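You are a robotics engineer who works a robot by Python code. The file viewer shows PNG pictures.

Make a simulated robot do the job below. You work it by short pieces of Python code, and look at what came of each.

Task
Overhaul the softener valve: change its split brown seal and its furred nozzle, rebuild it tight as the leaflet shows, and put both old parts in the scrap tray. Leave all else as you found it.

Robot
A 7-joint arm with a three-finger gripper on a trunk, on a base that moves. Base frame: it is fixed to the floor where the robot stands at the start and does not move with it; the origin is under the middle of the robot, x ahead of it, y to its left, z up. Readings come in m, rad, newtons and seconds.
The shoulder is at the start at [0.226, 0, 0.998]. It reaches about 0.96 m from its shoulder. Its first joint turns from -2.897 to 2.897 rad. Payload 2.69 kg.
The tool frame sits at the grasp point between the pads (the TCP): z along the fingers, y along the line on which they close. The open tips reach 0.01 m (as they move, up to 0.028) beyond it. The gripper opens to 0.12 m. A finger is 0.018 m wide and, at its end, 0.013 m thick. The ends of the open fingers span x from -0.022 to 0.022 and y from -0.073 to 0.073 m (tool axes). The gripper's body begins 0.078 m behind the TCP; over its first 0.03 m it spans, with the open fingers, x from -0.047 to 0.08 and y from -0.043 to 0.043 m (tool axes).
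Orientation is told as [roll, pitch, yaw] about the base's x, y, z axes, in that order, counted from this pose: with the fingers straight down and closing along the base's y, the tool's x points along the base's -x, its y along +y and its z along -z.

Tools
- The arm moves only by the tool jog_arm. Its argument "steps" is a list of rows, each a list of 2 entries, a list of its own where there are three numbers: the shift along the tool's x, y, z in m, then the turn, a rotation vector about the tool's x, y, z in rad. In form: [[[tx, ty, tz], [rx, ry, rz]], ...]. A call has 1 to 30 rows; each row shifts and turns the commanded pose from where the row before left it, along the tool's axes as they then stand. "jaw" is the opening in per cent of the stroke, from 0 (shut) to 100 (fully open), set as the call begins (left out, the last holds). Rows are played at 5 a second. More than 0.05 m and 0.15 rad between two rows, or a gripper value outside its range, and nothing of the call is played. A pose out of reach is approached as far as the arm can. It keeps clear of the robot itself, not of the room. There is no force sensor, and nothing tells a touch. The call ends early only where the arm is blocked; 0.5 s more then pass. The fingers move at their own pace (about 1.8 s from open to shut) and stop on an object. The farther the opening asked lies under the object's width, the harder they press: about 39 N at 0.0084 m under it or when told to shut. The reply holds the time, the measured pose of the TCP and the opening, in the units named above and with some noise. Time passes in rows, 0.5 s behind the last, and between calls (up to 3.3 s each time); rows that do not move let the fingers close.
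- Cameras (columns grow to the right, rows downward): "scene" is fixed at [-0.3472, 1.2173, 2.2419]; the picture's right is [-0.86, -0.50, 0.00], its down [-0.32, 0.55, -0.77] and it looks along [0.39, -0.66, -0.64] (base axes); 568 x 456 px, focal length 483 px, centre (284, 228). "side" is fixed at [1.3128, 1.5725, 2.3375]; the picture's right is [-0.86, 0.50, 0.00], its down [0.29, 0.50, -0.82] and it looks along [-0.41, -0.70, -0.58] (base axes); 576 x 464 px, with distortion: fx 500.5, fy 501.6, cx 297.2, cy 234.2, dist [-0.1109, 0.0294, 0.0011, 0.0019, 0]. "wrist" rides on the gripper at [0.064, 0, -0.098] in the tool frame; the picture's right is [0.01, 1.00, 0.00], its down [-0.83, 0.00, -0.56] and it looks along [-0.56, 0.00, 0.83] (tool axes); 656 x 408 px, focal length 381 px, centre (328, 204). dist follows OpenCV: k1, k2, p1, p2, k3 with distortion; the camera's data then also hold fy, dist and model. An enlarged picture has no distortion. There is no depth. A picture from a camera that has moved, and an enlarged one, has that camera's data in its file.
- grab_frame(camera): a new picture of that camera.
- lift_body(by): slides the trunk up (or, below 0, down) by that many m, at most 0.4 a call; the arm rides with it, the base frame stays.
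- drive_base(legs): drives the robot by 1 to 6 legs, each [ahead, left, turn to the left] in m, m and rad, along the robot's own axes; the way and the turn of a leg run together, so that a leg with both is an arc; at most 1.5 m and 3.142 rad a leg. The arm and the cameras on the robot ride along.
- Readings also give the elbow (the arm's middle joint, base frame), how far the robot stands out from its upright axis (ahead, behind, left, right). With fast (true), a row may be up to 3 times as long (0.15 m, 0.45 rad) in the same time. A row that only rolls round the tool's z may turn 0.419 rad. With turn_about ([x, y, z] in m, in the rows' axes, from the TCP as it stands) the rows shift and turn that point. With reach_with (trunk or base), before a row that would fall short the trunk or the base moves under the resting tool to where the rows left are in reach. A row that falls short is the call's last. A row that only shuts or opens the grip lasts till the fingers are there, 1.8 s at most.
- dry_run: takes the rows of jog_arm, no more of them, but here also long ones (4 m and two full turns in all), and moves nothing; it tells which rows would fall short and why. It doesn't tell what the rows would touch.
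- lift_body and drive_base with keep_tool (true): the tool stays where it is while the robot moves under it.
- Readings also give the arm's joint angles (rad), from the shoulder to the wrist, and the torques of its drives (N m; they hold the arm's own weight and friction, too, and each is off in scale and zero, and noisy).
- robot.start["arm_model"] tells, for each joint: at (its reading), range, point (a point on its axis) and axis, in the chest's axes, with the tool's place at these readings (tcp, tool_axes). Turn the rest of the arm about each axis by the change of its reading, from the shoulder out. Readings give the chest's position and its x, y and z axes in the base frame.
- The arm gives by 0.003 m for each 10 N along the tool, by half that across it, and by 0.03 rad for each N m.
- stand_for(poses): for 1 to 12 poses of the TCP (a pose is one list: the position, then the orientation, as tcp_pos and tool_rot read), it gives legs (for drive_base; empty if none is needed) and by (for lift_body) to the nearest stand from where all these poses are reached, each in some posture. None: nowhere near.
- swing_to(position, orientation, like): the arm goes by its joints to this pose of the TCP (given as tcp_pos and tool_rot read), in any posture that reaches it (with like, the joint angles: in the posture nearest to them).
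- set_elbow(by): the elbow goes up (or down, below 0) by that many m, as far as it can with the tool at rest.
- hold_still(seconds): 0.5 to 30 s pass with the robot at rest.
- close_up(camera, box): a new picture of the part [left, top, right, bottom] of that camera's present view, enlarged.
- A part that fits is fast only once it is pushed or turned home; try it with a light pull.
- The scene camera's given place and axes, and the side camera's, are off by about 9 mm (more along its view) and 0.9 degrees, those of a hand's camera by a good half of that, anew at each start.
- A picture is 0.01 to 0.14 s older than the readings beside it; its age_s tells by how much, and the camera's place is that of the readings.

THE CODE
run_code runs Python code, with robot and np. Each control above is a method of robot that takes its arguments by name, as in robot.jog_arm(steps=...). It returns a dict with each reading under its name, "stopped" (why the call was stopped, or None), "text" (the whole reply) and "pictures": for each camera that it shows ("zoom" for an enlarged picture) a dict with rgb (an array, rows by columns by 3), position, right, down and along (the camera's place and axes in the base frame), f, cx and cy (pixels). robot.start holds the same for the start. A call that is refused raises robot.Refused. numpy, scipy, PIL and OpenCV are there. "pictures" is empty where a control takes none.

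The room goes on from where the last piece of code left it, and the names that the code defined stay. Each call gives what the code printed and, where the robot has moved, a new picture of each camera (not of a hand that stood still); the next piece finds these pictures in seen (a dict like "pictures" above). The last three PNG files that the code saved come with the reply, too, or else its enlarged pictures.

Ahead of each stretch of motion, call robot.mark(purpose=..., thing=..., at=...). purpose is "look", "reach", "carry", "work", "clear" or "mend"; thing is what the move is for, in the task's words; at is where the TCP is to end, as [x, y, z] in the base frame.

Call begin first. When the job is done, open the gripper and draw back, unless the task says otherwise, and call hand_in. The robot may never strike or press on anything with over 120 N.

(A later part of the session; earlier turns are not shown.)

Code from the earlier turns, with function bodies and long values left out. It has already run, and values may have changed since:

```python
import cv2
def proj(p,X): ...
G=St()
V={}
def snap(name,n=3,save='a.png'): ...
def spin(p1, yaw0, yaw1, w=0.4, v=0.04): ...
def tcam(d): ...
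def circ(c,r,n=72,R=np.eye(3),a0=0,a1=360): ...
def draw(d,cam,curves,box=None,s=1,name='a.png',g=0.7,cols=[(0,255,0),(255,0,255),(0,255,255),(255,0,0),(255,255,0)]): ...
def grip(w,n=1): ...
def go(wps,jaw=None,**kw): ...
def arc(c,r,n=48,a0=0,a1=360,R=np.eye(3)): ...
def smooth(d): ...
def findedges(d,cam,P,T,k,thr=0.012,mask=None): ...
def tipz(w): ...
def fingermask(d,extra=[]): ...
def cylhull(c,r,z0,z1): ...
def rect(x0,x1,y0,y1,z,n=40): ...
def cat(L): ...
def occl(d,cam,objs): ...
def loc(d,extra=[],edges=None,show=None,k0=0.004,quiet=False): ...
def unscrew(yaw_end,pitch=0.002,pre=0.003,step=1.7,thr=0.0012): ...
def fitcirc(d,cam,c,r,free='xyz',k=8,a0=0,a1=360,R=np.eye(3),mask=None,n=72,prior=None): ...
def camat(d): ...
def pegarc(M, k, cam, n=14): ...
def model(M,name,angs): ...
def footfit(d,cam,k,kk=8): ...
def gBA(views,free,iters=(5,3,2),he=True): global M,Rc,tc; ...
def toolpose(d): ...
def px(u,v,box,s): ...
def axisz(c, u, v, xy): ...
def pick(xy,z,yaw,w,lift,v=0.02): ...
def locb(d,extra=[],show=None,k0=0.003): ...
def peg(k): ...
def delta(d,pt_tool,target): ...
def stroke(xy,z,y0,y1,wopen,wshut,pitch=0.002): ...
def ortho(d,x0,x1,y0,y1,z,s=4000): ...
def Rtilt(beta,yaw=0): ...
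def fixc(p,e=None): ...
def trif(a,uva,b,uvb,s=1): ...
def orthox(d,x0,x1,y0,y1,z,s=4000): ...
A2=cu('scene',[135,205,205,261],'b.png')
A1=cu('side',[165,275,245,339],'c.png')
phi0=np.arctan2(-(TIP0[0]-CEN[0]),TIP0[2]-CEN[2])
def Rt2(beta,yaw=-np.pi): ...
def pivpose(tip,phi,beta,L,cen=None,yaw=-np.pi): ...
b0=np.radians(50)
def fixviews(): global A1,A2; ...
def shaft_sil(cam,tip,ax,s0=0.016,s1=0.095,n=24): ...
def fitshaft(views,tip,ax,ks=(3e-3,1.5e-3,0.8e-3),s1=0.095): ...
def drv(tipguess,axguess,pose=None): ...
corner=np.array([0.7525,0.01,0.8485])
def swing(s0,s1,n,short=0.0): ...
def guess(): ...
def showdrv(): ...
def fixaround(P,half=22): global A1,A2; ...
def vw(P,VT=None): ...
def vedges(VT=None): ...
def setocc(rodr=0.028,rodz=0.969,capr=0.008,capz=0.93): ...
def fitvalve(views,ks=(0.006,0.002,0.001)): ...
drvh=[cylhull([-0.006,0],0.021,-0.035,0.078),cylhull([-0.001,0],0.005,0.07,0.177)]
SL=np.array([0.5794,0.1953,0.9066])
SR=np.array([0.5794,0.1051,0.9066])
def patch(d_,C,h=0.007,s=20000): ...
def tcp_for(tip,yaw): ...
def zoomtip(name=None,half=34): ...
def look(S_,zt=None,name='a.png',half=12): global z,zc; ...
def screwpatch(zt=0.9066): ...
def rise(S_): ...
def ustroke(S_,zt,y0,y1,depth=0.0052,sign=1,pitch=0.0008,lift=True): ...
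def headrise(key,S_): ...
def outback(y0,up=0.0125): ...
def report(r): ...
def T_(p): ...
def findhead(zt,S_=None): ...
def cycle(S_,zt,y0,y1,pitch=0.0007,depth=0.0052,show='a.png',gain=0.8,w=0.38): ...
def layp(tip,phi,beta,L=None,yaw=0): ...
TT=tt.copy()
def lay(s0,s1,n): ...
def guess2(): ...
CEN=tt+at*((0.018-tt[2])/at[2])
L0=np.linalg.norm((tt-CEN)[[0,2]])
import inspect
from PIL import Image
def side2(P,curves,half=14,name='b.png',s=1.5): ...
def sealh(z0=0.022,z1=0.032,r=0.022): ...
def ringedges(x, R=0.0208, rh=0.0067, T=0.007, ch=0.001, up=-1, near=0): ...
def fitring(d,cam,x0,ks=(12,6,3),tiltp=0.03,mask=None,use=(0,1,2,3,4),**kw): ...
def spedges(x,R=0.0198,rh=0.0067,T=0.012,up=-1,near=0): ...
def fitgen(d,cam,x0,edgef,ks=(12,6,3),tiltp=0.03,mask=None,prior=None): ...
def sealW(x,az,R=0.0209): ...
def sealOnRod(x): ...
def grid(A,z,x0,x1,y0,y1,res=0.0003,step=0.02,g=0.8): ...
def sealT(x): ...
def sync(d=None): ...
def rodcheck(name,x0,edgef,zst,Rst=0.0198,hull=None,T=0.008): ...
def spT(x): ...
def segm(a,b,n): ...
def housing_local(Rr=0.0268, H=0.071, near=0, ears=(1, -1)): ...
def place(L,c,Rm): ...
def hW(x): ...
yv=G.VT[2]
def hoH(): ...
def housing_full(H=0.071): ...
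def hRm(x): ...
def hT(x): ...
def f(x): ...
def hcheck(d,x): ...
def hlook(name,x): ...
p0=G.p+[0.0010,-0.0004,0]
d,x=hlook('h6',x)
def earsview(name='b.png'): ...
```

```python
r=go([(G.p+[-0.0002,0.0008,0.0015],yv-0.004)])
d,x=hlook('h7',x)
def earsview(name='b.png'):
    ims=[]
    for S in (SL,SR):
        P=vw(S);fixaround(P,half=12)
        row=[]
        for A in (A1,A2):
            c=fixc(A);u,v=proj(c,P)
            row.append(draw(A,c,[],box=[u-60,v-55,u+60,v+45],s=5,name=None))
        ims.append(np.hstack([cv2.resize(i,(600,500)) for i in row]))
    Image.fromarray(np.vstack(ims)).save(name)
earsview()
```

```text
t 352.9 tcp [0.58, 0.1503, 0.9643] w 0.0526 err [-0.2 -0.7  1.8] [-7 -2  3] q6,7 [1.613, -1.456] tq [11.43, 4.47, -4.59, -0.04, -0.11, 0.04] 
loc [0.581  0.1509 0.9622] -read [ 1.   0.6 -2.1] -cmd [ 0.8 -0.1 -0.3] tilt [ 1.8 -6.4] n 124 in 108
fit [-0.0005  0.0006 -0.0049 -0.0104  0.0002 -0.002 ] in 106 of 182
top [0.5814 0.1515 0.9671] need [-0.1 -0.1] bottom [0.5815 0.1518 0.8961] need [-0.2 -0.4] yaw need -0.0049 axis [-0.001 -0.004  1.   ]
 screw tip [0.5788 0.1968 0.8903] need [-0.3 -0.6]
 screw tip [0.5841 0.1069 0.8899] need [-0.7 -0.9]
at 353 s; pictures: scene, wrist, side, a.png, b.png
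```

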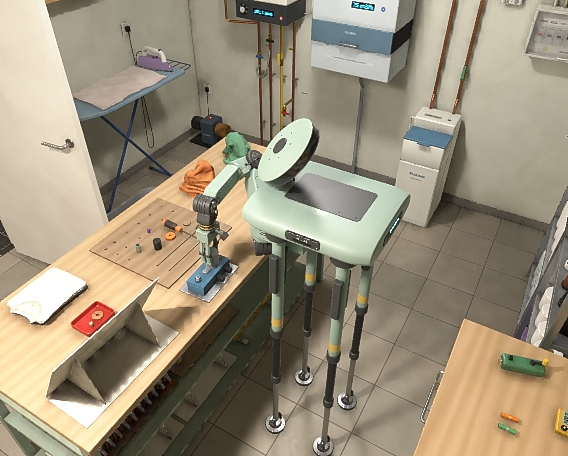

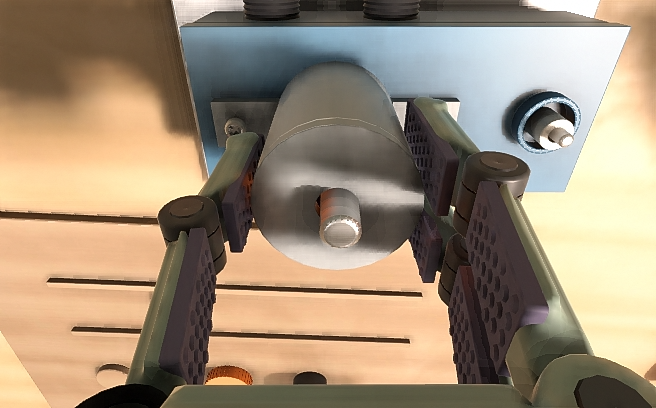

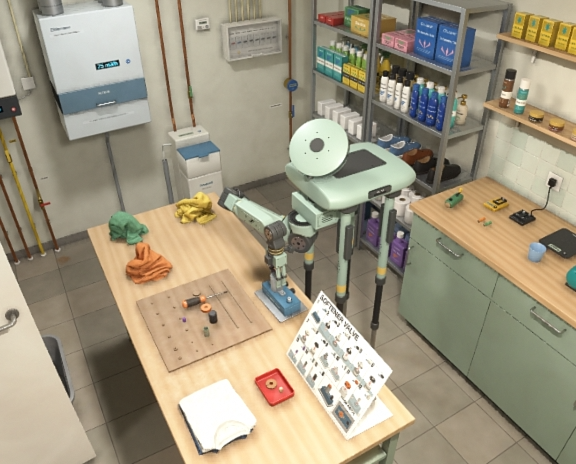

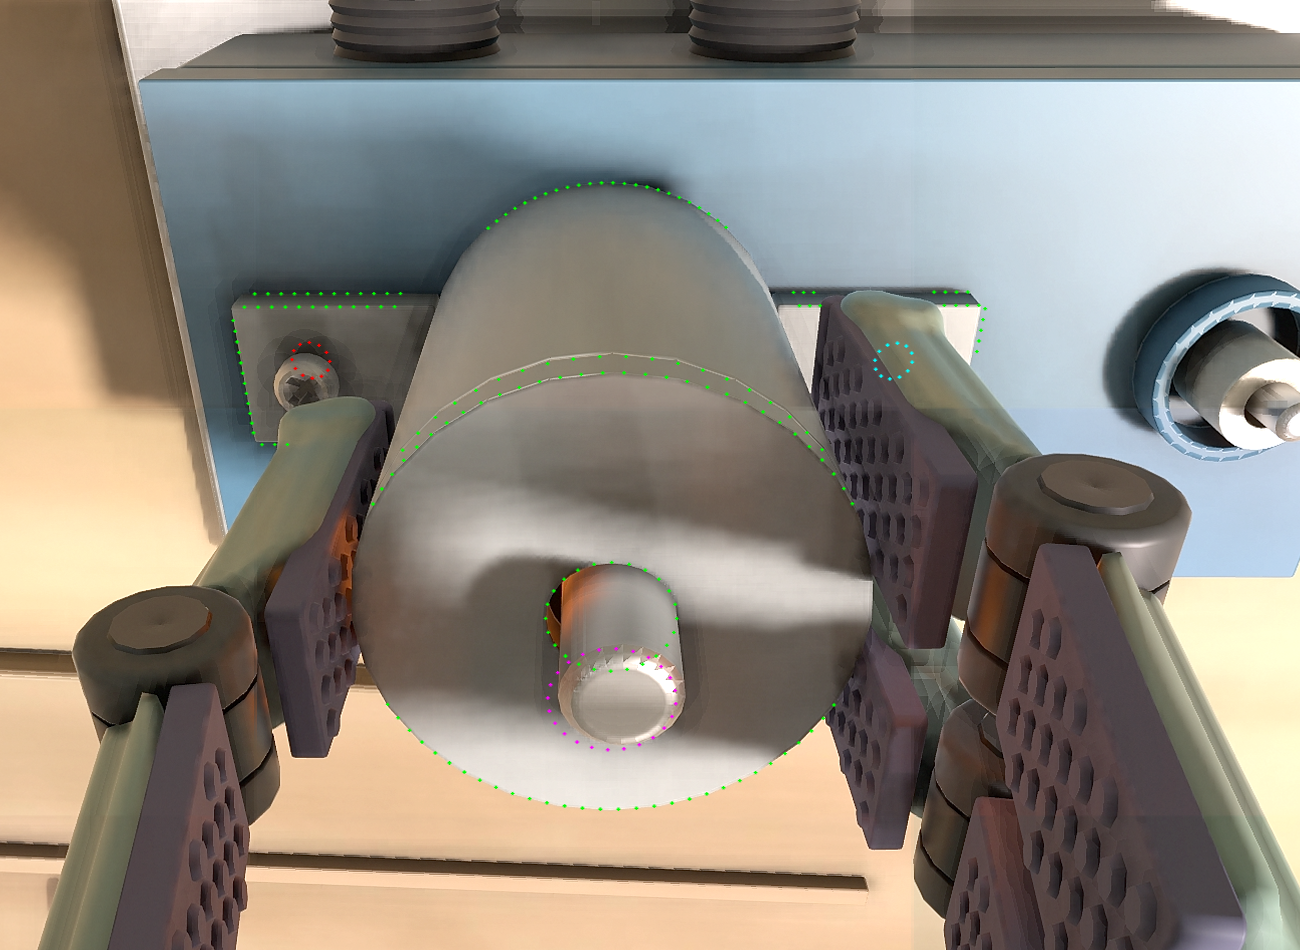

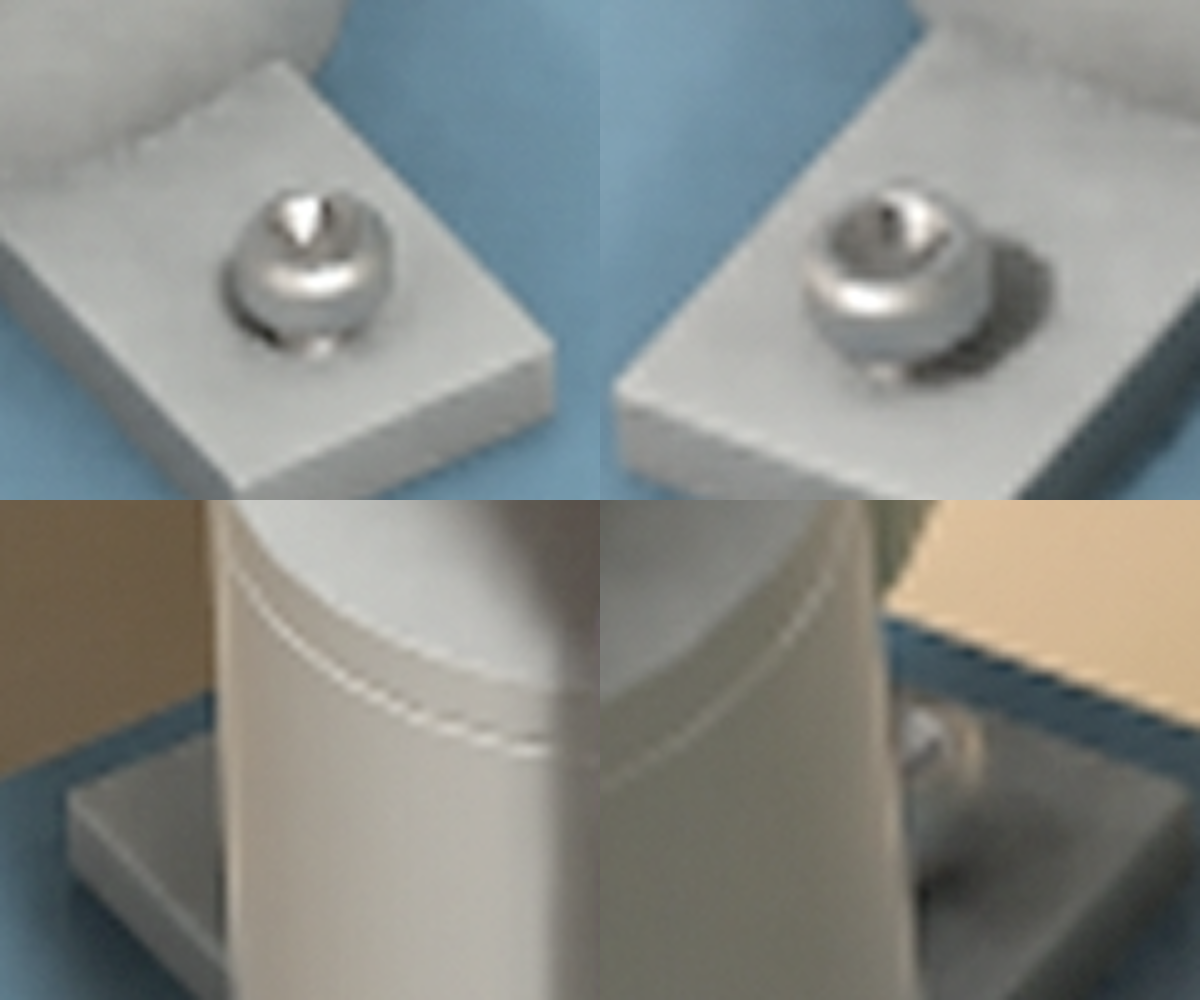

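```python
print(list(V.keys()))
for k in V:
    try: print(k,V[k]['read']['tcp_pos'],V[k]['read']['gripper_width'],end=' | ')
    except: pass
print()
d=V['h7'];tc_=tcam(d)
xr,n1,n2=fitcirc(d,tc_,[0.0,0.0015,-0.0175],0.006,'xyz',k=12);print('rod in tool',xr,n1,n2)
loc(d,hoH(),k0=0.0008,show='b.png')
draw(d,tc_,[circ(xr[:3],0.006,36)],box=[900,520,1150,780],s=4,name='a.png')
```

```text
['v0', 'v1', 'v2', 'v3', 'v4', 'c1', 'c2', 'c3', 'c4', 'c5', 'c6', 'c7', 'c8', 's1', 's2', 's3', 's4', 's5', 'n1', 'n2', 'n3', 'n4', 'k1', 'k2', 'k3', 'k4', 'k5', 'k6', 'k7', 'k8', 'd1', 'd2', 'd3', 'd4', 'd5', 'd6', 'd7', 'd8', 'd9', 'd10', 'd11', 'd12', 'e1', 'h1', 'h2', 'h3', 'h4', 't1', 'st1', 'st2', 'st3', 'sp1', 'sp2', 'st4', 'b1', 'b2', 'n0', 'n5', 'sp3', 'sp4', 'sp5', 'sp6', 'h0', 'h5', 'h6', 'h7']
v0 [0.3088, 0.3897, 1.0362] 0.1201 | v1 [0.4203, 0.223, 1.0579] 0.1201 | v2 [0.5796, 0.2638, 1.0915] 0.1201 | v3 [0.5782, 0.2551, 1.0756] 0.1201 | v4 [0.5785, 0.2506, 1.051] 0.0723 | c1 [0.5785, 0.2458, 0.942] 0.0323 | c2 [0.5789, 0.2456, 0.9433] 0.0323 | c3 [0.5789, 0.2457, 0.9433] 0.0323 | c4 [0.5793, 0.2459, 0.9451] 0.0327 | c5 [0.5803, 0.2447, 0.9458] 0.0321 | c6 [0.5792, 0.2469, 1.0096] 0.0321 | c7 [0.8759, 0.1426, 0.934] 0.0321 | c8 [0.8743, 0.1434, 0.8934] 0.0321 | s1 [0.5811, 0.152, 1.0225] 0.041 | s2 [0.775, 0.1894, 0.879] 0.0411 | s3 [0.775, 0.1898, 0.891] 0.0543 | s4 [0.5801, 0.1511, 1.0185] 0.0408 | s5 [0.5811, 0.1514, 1.0044] 0.0408 | n1 [0.7802, -0.11, 0.8795] 0.0561 | n2 [0.5808, 0.1521, 1.0187] 0.0412 | n3 [0.5815, 0.1508, 1.0149] 0.0412 | n4 [0.5806, 0.1521, 1.0034] 0.0412 | k1 [0.5789, 0.1519, 1.0458] 0.0296 | k2 [0.5795, 0.1506, 1.0005] 0.0576 | k3 [0.581, 0.1526, 1.006] 0.0406 | k4 [0.5793, 0.1507, 1.0017] 0.0407 | k5 [0.5797, 0.1511, 1.0078] 0.0407 | k6 [0.6008, 0.1443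, 1.0558] 0.0407 | k7 [0.8764, 0.0622, 0.9048] 0.0407 | k8 [0.8761, 0.0626, 0.878] 0.0407 | d1 [0.7754, 0.0186, 0.9359] 0.054 | d2 [0.7768, 0.017, 0.8842] 0.046 | d3 [0.7771, 0.0155, 0.8853] 0.0335 | d4 [0.8187, 0.0308, 1.0133] 0.0312 | d5 [0.9164, 0.0341, 0.9289] 0.0501 | d6 [0.921, 0.0292, 0.8785] 0.0332 | d7 [0.8485, 0.0086, 0.9993] 0.0332 | d8 [0.8266, 0.0115, 0.9998] 0.0329 | d9 [0.8029, 0.0099, 1.0141] 0.0317 | d10 [0.773, 0.0107, 1.0245] 0.0317 | d11 [0.7528, 0.0103, 1.0265] 0.0317 | d12 [0.7206, 0.1008, 1.1085] 0.0317 | e1 [0.5785, 0.1982, 1.0905] 0.0317 | h1 [0.8744, -0.0488, 0.9152] 0.0682 | h2 [0.5809, 0.1518, 1.0577] 0.0526 | h3 [0.58, 0.1504, 1.0307] 0.0526 | h4 [0.5809, 0.1501, 0.9864] 0.0526 | t1 [0.5804, 0.1511, 1.0255] 0.0615 | st1 [0.5804, 0.1511, 1.0255] 0.0615 | st2 [0.5814, 0.1526, 0.9841] 0.0536 | st3 [0.5816, 0.1534, 0.9737] 0.0541 | sp1 [0.5807, 0.1535, 1.0255] 0.0388 | sp2 [0.7761, 0.1038, 0.8814] 0.0388 | st4 [0.5789, 0.1511, 0.9639] 0.0542 | b1 [0.5809, 0.1505, 1.0258] 0.0408 | b2 [0.8163, 0.5379, 0.8984] 0.0408 | n0 [0.7835, -0.1111, 0.8966] 0.0561 | n5 [0.5805, 0.1496, 0.9664] 0.0412 | sp3 [0.7757, 0.1046, 0.8927] 0.0541 | sp4 [0.5827, 0.149, 1.0155] 0.0388 | sp5 [0.5807, 0.1499, 1.0155] 0.0388 | sp6 [0.5802, 0.1523, 1.0036] 0.0388 | h0 [0.8779, -0.0456, 0.9584] 0.0682 | h5 [0.5781, 0.1499, 0.9701] 0.0526 | h6 [0.5801, 0.1503, 0.9643] 0.0526 | h7 [0.58, 0.1503, 0.9643] 0.0526 | 
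rod in tool [-0.0009  0.0014 -0.0175  0.006 ] 51 68
loc [0.581  0.1509 0.9622] -read [ 1.   0.6 -2.1] -cmd [ 0.8 -0.1 -0.3] tilt [ 1.7 -6.4] n 124 in 107
at 353 s; pictures: b.png, a.png
```

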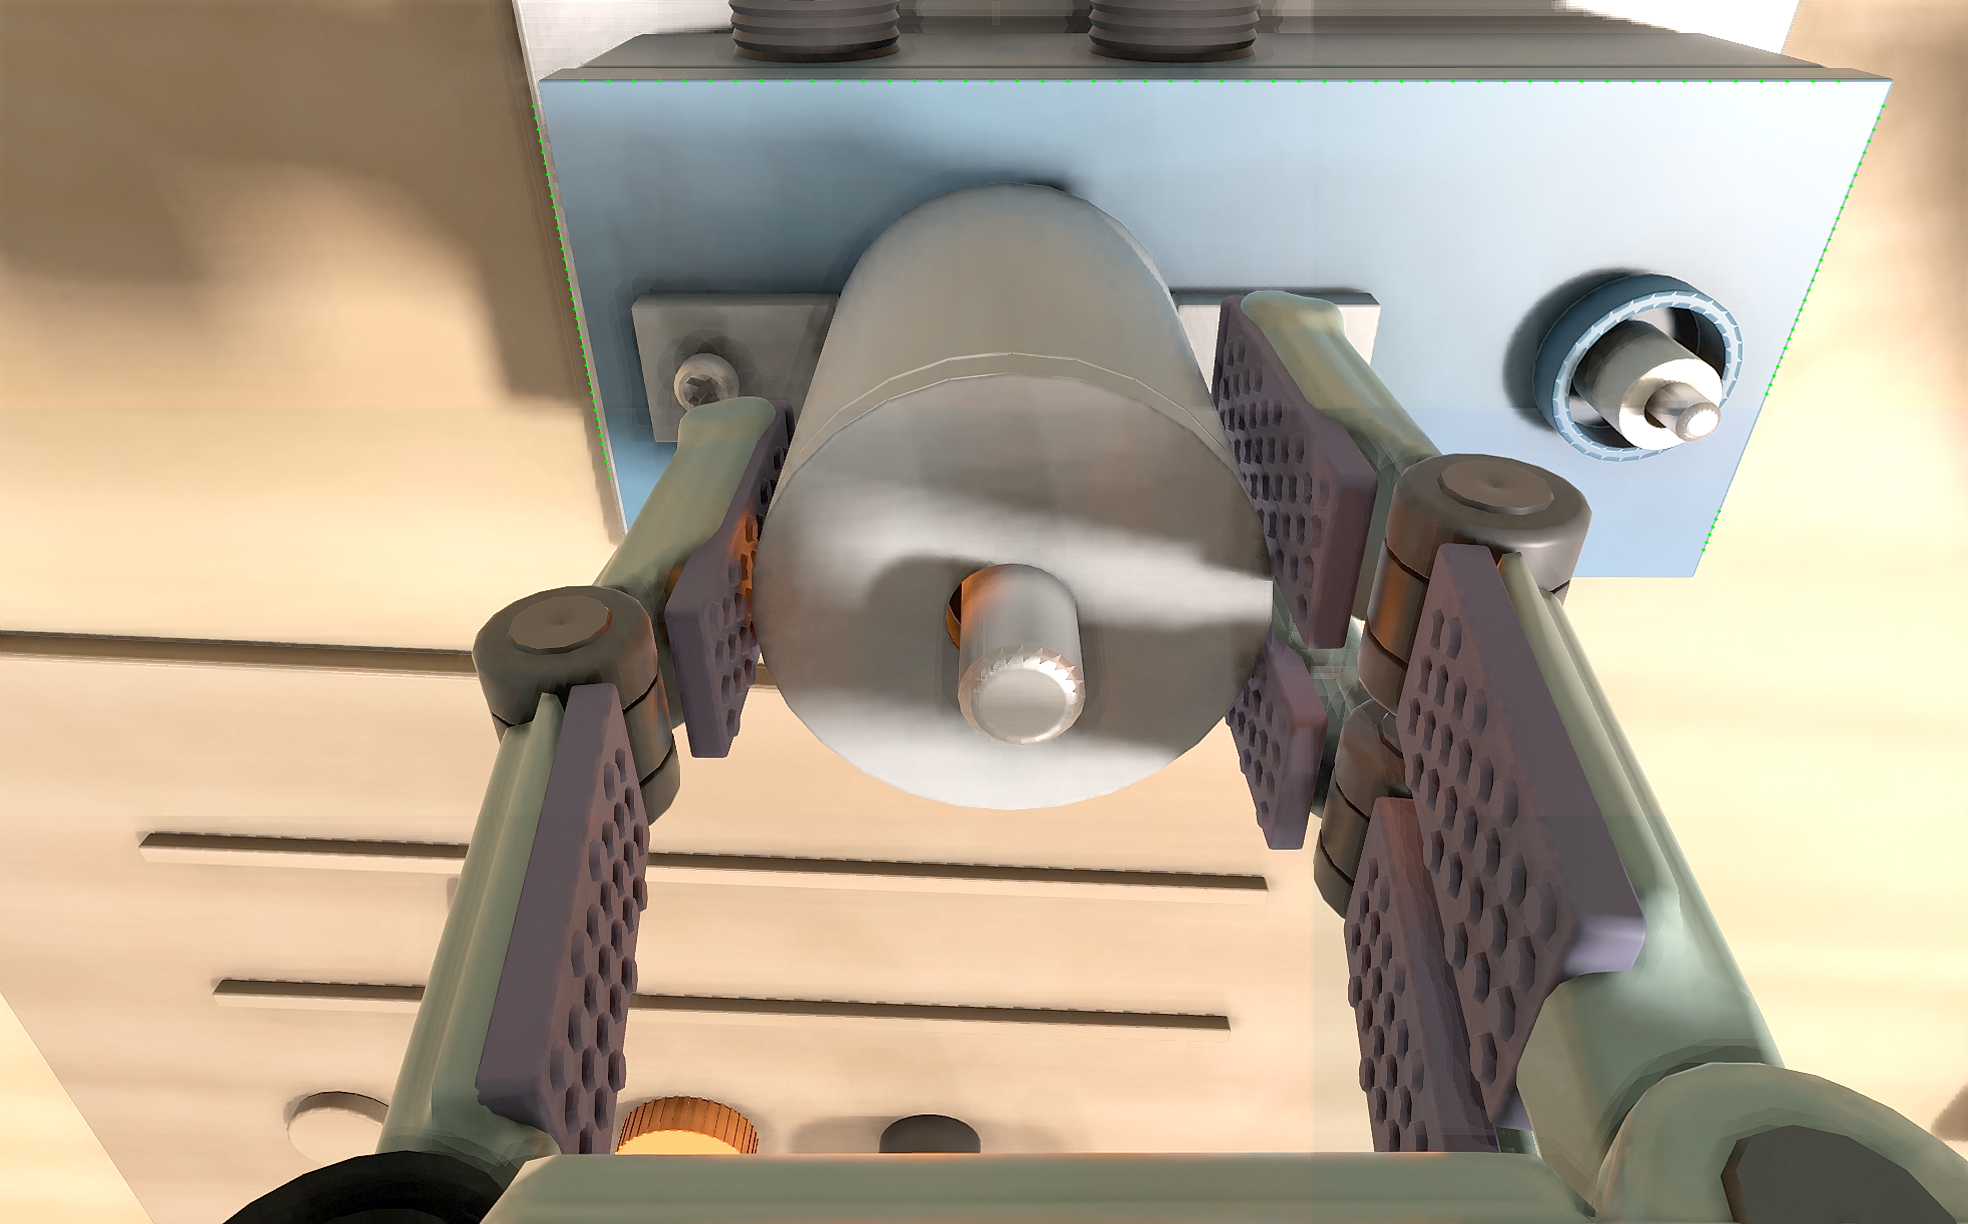

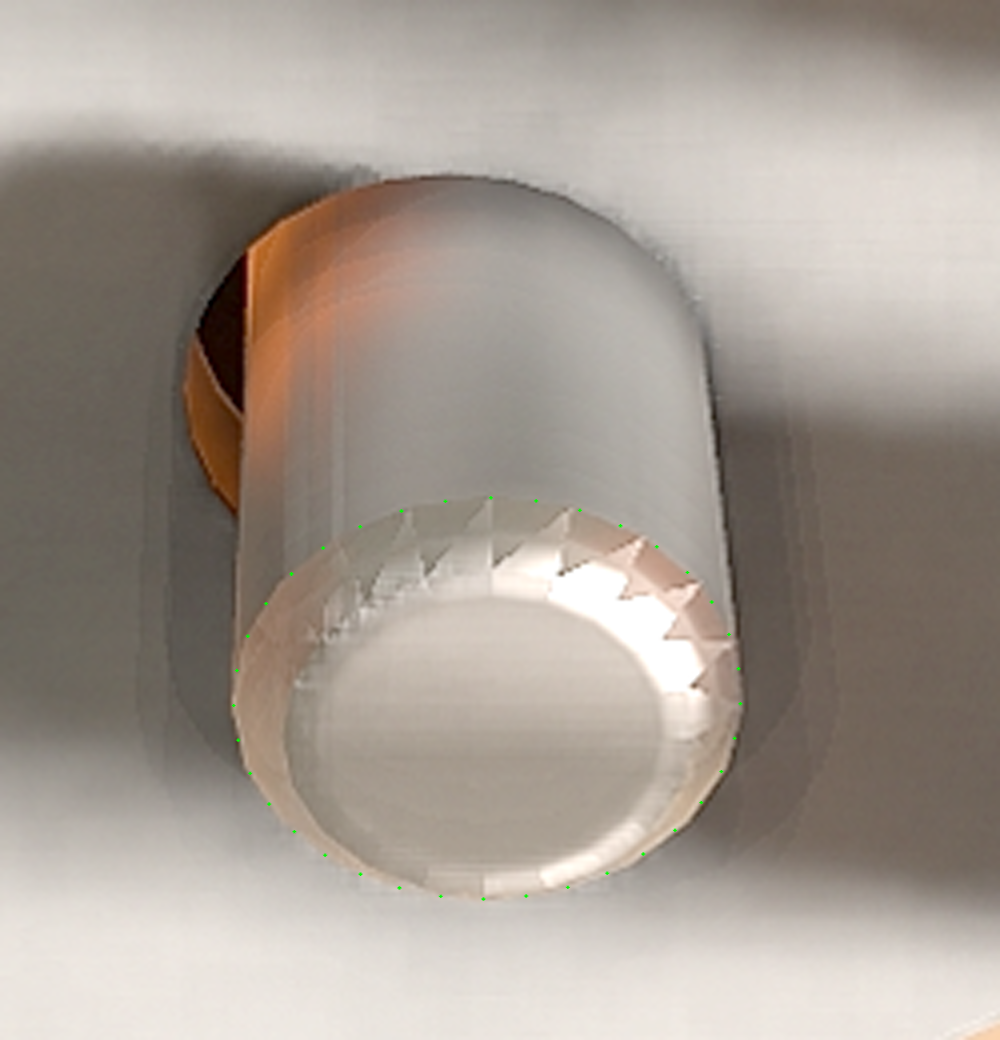

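```python
r=go([(G.p+[0.0002,0.0005,0.0016],yv-0.004)])
d=snap('h8',3,None);tc_=tcam(d)
x,P=fitgen(d,tc_,x,hT,ks=(4,3),tiltp=0.02)
xr,n1,n2=fitcirc(d,tc_,xr[:3],0.006,'xyz',k=12);print('rod in tool',xr,n1,n2,'rel',np.round((xr[:3]-x[:3])*1000,1))
draw(d,tc_,[],box=[560,200,1460,850],s=1.6,name='a.png')
earsview()
```

```text
t 353.4 tcp [0.5812, 0.1505, 0.9634] w 0.0526 err [ 0.8 -1.  -0.7] [-7 -2  3] q6,7 [1.611, -1.454] tq [10.99, 4.85, -4.55, -0.1, -0.33, 0.04] 
fit [-0.0005  0.0006 -0.0049 -0.0107  0.0003 -0.0024] in 106 of 183
rod in tool [-0.0013  0.0006 -0.0173  0.006 ] 58 72 rel [ -0.8   0.  -12.4]
at 353 s; pictures: scene, wrist, side, a.png, b.png
```

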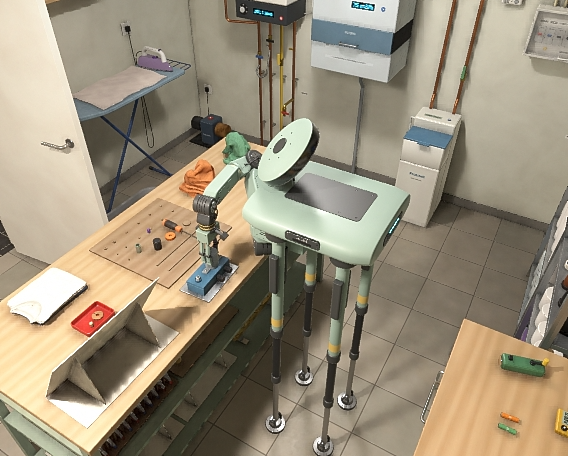

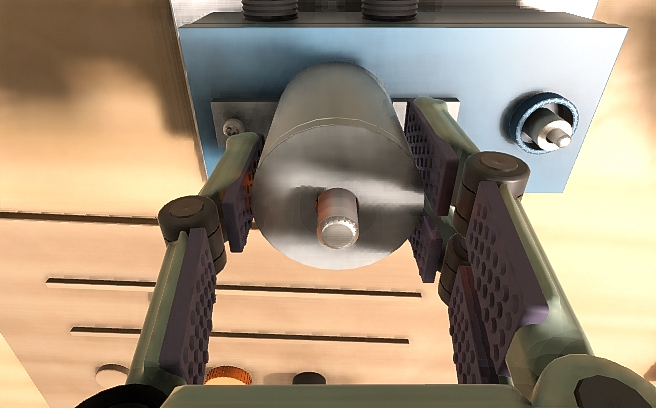

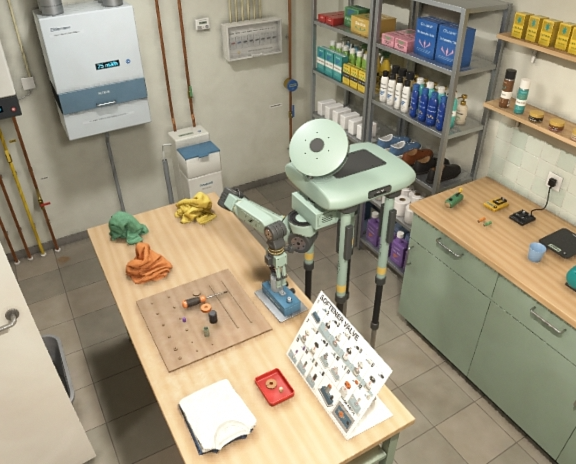

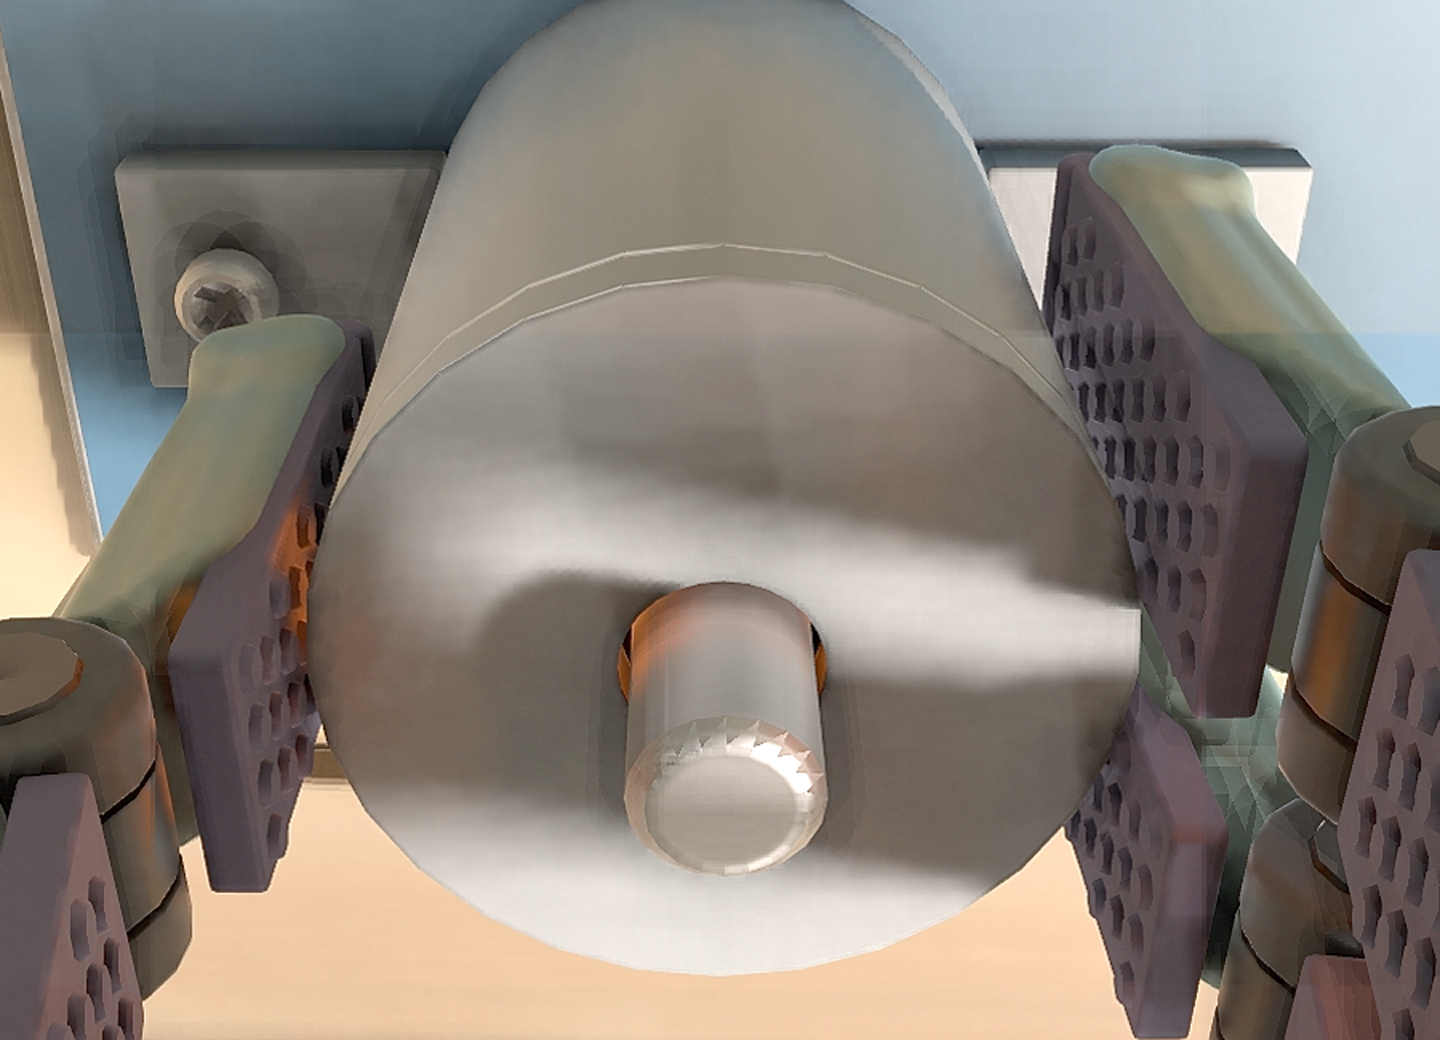

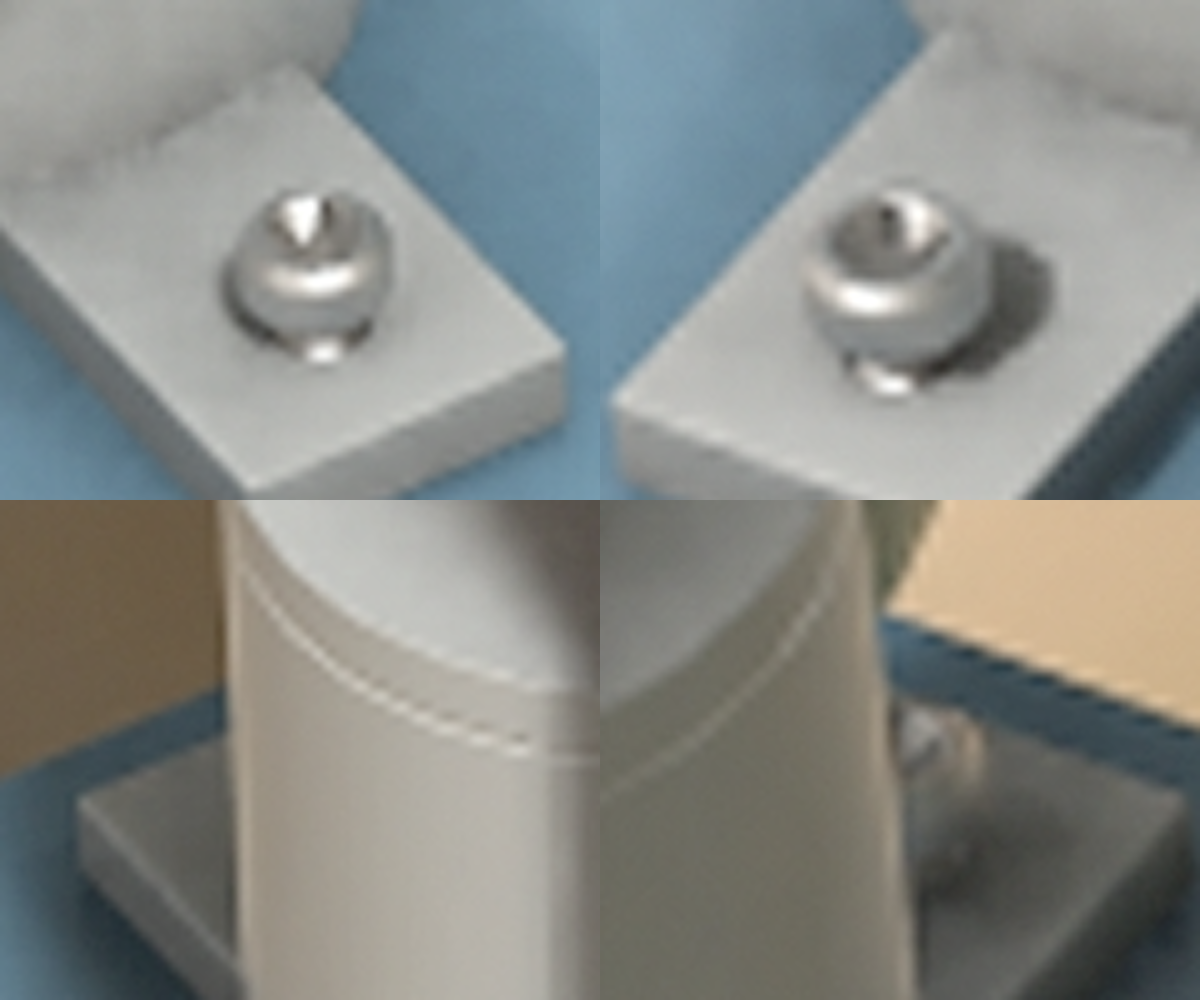

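```python
robot.mark(purpose='clear',thing='housing',at=[0.5813,0.1514,1.025])
grip(0.066)
go([(G.p+[0,0,0.06],yv-0.3,0.03)])
G.housing=True;setocc()
d=snap('h9',3,None);loc(d,k0=0.001,show='a.png')
```

```text
t 354.2 tcp [0.5815, 0.1508, 0.9635] w 0.0662 err [ 1.1 -0.7 -0.6] [0 4 4] q6,7 [1.609, -1.457] tq [10.24, 4.98, -4.25, -0.09, -0.15, 0.0] 
t 355.5 tcp [0.5798, 0.152, 1.0259] w 0.0662 err [-0.6  0.5  1.8] [-1  3  7] q6,7 [1.693, -1.21] tq [10.49, 4.61, -5.61, -0.02, -0.11, -0.12] 
loc [0.5803 0.151  1.0249] -read [ 0.5 -1.  -1. ] -cmd [-0.1 -0.5  0.8] tilt [-2.3 -0.9] n 165 in 151
at 355 s; pictures: scene, wrist, side, a.png
```

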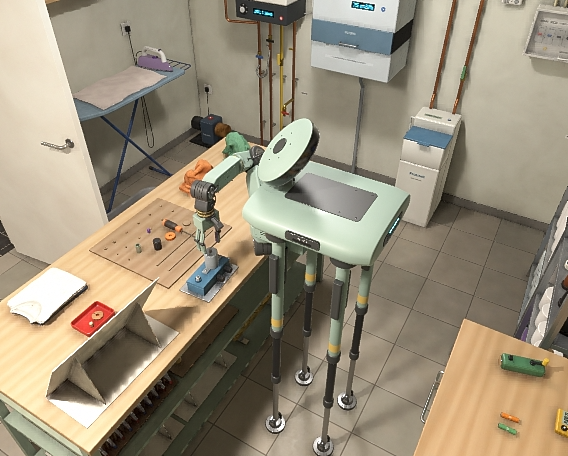

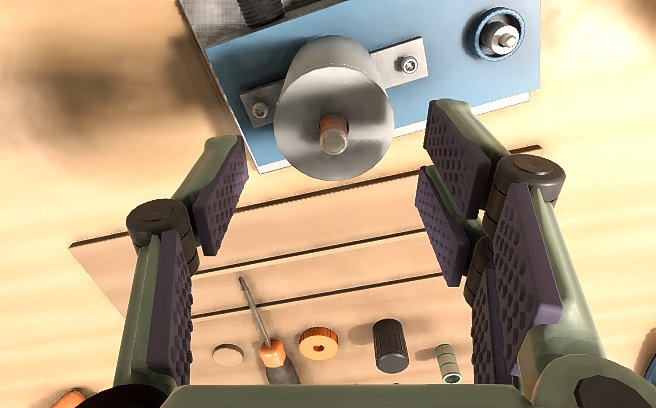

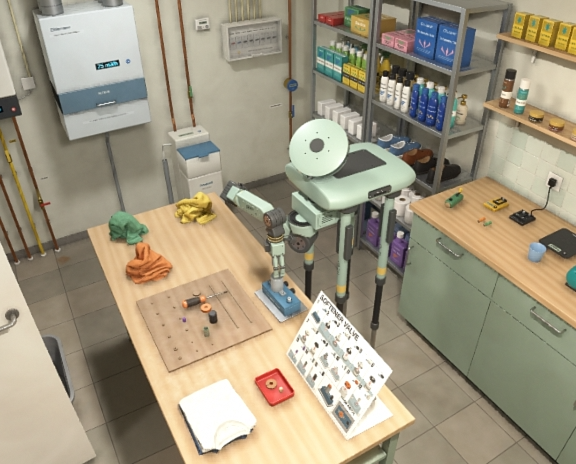

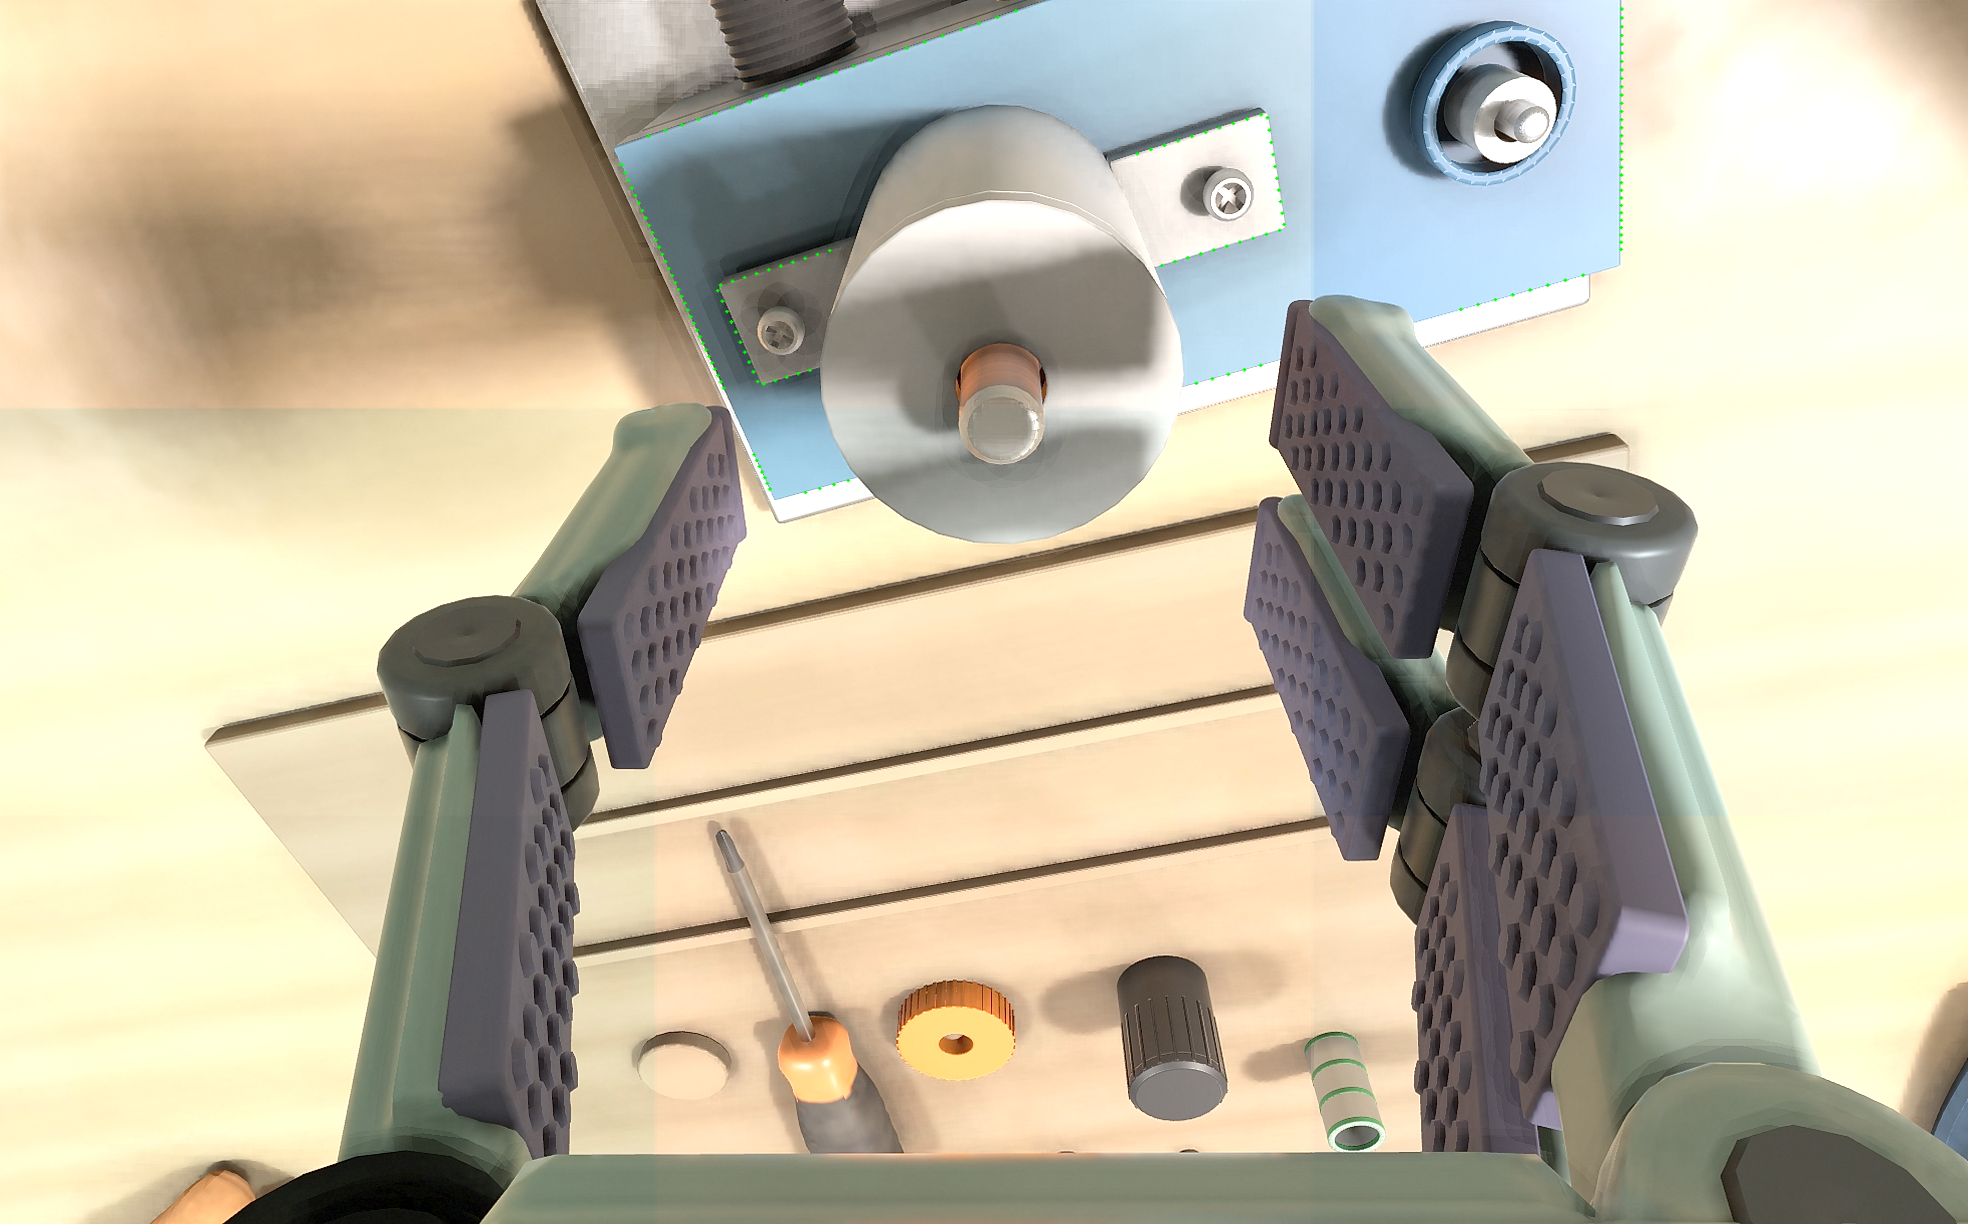

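```python
ims=[]
for S in (SL,SR):
    P=vw(S);xs_,n1,n2=fitcirc(d,d['cam'],[P[0],P[1],0.9096],0.00285,'xy',k=4);print(xs_,n1,n2,P)
    ims.append(ortho(d,P[0]-0.007,P[0]+0.007,P[1]-0.007,P[1]+0.007,0.9096,s=40000)[:560,:560])
Image.fromarray(np.hstack(ims)).save('a.png')
for l in G.log:
    if 120<l['time_s']<175: print(l['time_s'],l['tcp_pos'],np.round(l['tool_rot'],3),l['gripper_width'],l['joint angles'][5:],l['joint torques'][1:4])
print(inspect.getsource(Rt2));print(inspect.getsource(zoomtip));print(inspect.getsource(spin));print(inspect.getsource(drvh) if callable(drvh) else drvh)
print(corner,b0,phi0,L0,CEN,TT)
```

```text
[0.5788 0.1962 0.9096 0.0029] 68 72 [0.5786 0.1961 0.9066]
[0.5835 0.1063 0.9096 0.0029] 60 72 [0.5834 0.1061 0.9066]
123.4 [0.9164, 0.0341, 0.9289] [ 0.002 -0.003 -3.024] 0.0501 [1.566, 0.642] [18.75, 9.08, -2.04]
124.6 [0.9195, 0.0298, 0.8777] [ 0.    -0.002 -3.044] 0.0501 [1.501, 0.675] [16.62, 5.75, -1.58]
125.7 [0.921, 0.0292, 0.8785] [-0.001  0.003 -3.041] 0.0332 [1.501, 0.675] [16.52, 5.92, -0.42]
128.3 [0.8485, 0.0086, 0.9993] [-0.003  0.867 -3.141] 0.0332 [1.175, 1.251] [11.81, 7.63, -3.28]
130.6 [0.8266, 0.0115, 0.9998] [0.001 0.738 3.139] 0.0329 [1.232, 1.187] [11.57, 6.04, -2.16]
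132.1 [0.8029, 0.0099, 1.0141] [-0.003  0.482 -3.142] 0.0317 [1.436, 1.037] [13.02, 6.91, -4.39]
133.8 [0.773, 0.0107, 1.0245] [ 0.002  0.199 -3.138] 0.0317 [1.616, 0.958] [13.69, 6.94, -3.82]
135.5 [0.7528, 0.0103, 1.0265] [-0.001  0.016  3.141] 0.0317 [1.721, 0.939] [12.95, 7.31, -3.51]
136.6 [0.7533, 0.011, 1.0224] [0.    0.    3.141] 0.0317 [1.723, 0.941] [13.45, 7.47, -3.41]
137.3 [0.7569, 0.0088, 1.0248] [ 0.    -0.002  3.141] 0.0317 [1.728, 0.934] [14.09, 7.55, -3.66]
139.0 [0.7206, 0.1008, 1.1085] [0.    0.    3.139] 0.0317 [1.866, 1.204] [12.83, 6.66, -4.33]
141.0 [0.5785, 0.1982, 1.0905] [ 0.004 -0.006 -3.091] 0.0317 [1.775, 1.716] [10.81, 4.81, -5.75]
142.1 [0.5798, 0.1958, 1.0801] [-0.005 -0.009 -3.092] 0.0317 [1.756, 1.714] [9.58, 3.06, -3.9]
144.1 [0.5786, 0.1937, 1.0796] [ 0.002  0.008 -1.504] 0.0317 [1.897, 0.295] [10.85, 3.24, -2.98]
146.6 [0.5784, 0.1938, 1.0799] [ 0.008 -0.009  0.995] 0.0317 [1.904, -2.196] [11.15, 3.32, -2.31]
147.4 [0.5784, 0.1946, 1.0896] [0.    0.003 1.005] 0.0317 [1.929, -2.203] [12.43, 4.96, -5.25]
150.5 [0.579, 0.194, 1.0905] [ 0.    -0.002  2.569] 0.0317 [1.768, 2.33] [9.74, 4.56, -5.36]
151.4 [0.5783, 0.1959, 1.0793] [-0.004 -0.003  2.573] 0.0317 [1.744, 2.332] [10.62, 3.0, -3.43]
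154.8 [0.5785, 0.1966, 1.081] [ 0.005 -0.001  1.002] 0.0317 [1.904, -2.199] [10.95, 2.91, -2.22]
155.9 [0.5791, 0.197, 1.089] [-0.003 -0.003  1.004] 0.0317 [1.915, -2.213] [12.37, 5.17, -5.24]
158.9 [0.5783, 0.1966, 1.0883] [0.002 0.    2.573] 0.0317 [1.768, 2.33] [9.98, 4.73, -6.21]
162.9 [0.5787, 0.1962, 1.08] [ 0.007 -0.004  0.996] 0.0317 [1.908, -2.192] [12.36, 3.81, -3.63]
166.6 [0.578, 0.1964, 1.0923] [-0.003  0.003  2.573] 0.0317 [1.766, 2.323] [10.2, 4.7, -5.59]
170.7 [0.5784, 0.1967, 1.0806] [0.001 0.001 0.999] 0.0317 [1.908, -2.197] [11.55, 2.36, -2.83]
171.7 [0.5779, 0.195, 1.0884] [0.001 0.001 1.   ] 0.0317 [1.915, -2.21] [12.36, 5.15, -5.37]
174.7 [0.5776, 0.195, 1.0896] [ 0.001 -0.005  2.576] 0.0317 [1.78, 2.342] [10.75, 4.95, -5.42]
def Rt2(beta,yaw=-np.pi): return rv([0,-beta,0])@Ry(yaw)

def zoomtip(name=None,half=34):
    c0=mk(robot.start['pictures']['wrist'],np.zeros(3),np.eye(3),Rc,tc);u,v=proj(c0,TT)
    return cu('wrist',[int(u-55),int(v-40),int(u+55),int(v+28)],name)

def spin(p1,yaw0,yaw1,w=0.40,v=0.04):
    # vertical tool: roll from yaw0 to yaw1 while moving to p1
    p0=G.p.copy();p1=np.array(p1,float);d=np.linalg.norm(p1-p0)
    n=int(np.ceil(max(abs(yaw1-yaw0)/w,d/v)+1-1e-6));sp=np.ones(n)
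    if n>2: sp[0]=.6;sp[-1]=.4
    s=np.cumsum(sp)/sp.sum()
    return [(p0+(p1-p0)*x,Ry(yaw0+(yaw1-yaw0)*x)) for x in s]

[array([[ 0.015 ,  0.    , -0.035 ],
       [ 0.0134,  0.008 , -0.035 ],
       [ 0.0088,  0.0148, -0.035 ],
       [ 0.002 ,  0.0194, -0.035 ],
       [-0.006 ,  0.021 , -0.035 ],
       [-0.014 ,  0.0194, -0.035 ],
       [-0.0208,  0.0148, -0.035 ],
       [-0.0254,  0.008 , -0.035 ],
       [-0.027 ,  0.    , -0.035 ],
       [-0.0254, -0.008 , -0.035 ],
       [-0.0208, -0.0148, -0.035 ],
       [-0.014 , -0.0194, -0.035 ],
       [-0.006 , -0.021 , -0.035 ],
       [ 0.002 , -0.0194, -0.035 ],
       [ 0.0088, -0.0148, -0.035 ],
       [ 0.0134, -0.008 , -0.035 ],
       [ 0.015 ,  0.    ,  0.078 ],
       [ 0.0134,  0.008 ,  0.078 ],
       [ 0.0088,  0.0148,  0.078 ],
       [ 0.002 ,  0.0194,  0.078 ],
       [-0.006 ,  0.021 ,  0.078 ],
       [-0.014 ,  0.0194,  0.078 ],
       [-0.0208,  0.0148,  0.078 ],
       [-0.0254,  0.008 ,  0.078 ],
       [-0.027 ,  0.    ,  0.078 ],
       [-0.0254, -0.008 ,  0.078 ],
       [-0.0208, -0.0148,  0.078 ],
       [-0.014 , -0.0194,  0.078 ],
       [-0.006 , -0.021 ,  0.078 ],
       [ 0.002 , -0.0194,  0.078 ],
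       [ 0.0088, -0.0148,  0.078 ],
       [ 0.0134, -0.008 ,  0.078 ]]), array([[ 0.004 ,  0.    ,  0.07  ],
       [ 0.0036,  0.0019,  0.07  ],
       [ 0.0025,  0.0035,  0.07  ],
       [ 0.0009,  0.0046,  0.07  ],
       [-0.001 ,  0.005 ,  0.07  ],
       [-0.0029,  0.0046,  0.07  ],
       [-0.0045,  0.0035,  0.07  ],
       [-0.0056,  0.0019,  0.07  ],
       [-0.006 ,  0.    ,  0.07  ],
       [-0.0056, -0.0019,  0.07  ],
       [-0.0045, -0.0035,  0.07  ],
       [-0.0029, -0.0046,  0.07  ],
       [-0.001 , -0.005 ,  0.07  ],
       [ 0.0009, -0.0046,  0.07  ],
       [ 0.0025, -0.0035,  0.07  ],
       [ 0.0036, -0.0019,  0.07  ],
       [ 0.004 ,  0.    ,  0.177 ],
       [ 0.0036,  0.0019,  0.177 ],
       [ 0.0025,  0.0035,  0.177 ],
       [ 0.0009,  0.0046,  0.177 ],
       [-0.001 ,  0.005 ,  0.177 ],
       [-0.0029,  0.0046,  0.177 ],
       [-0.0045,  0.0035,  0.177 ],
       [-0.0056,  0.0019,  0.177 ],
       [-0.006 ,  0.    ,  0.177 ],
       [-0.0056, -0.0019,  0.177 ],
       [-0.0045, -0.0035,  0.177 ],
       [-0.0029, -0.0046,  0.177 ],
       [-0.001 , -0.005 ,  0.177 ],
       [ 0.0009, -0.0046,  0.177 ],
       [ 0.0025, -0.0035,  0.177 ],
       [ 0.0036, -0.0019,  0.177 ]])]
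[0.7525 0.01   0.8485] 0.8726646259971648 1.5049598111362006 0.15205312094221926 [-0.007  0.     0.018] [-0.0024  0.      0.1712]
at 355 s; pictures: a.png
```

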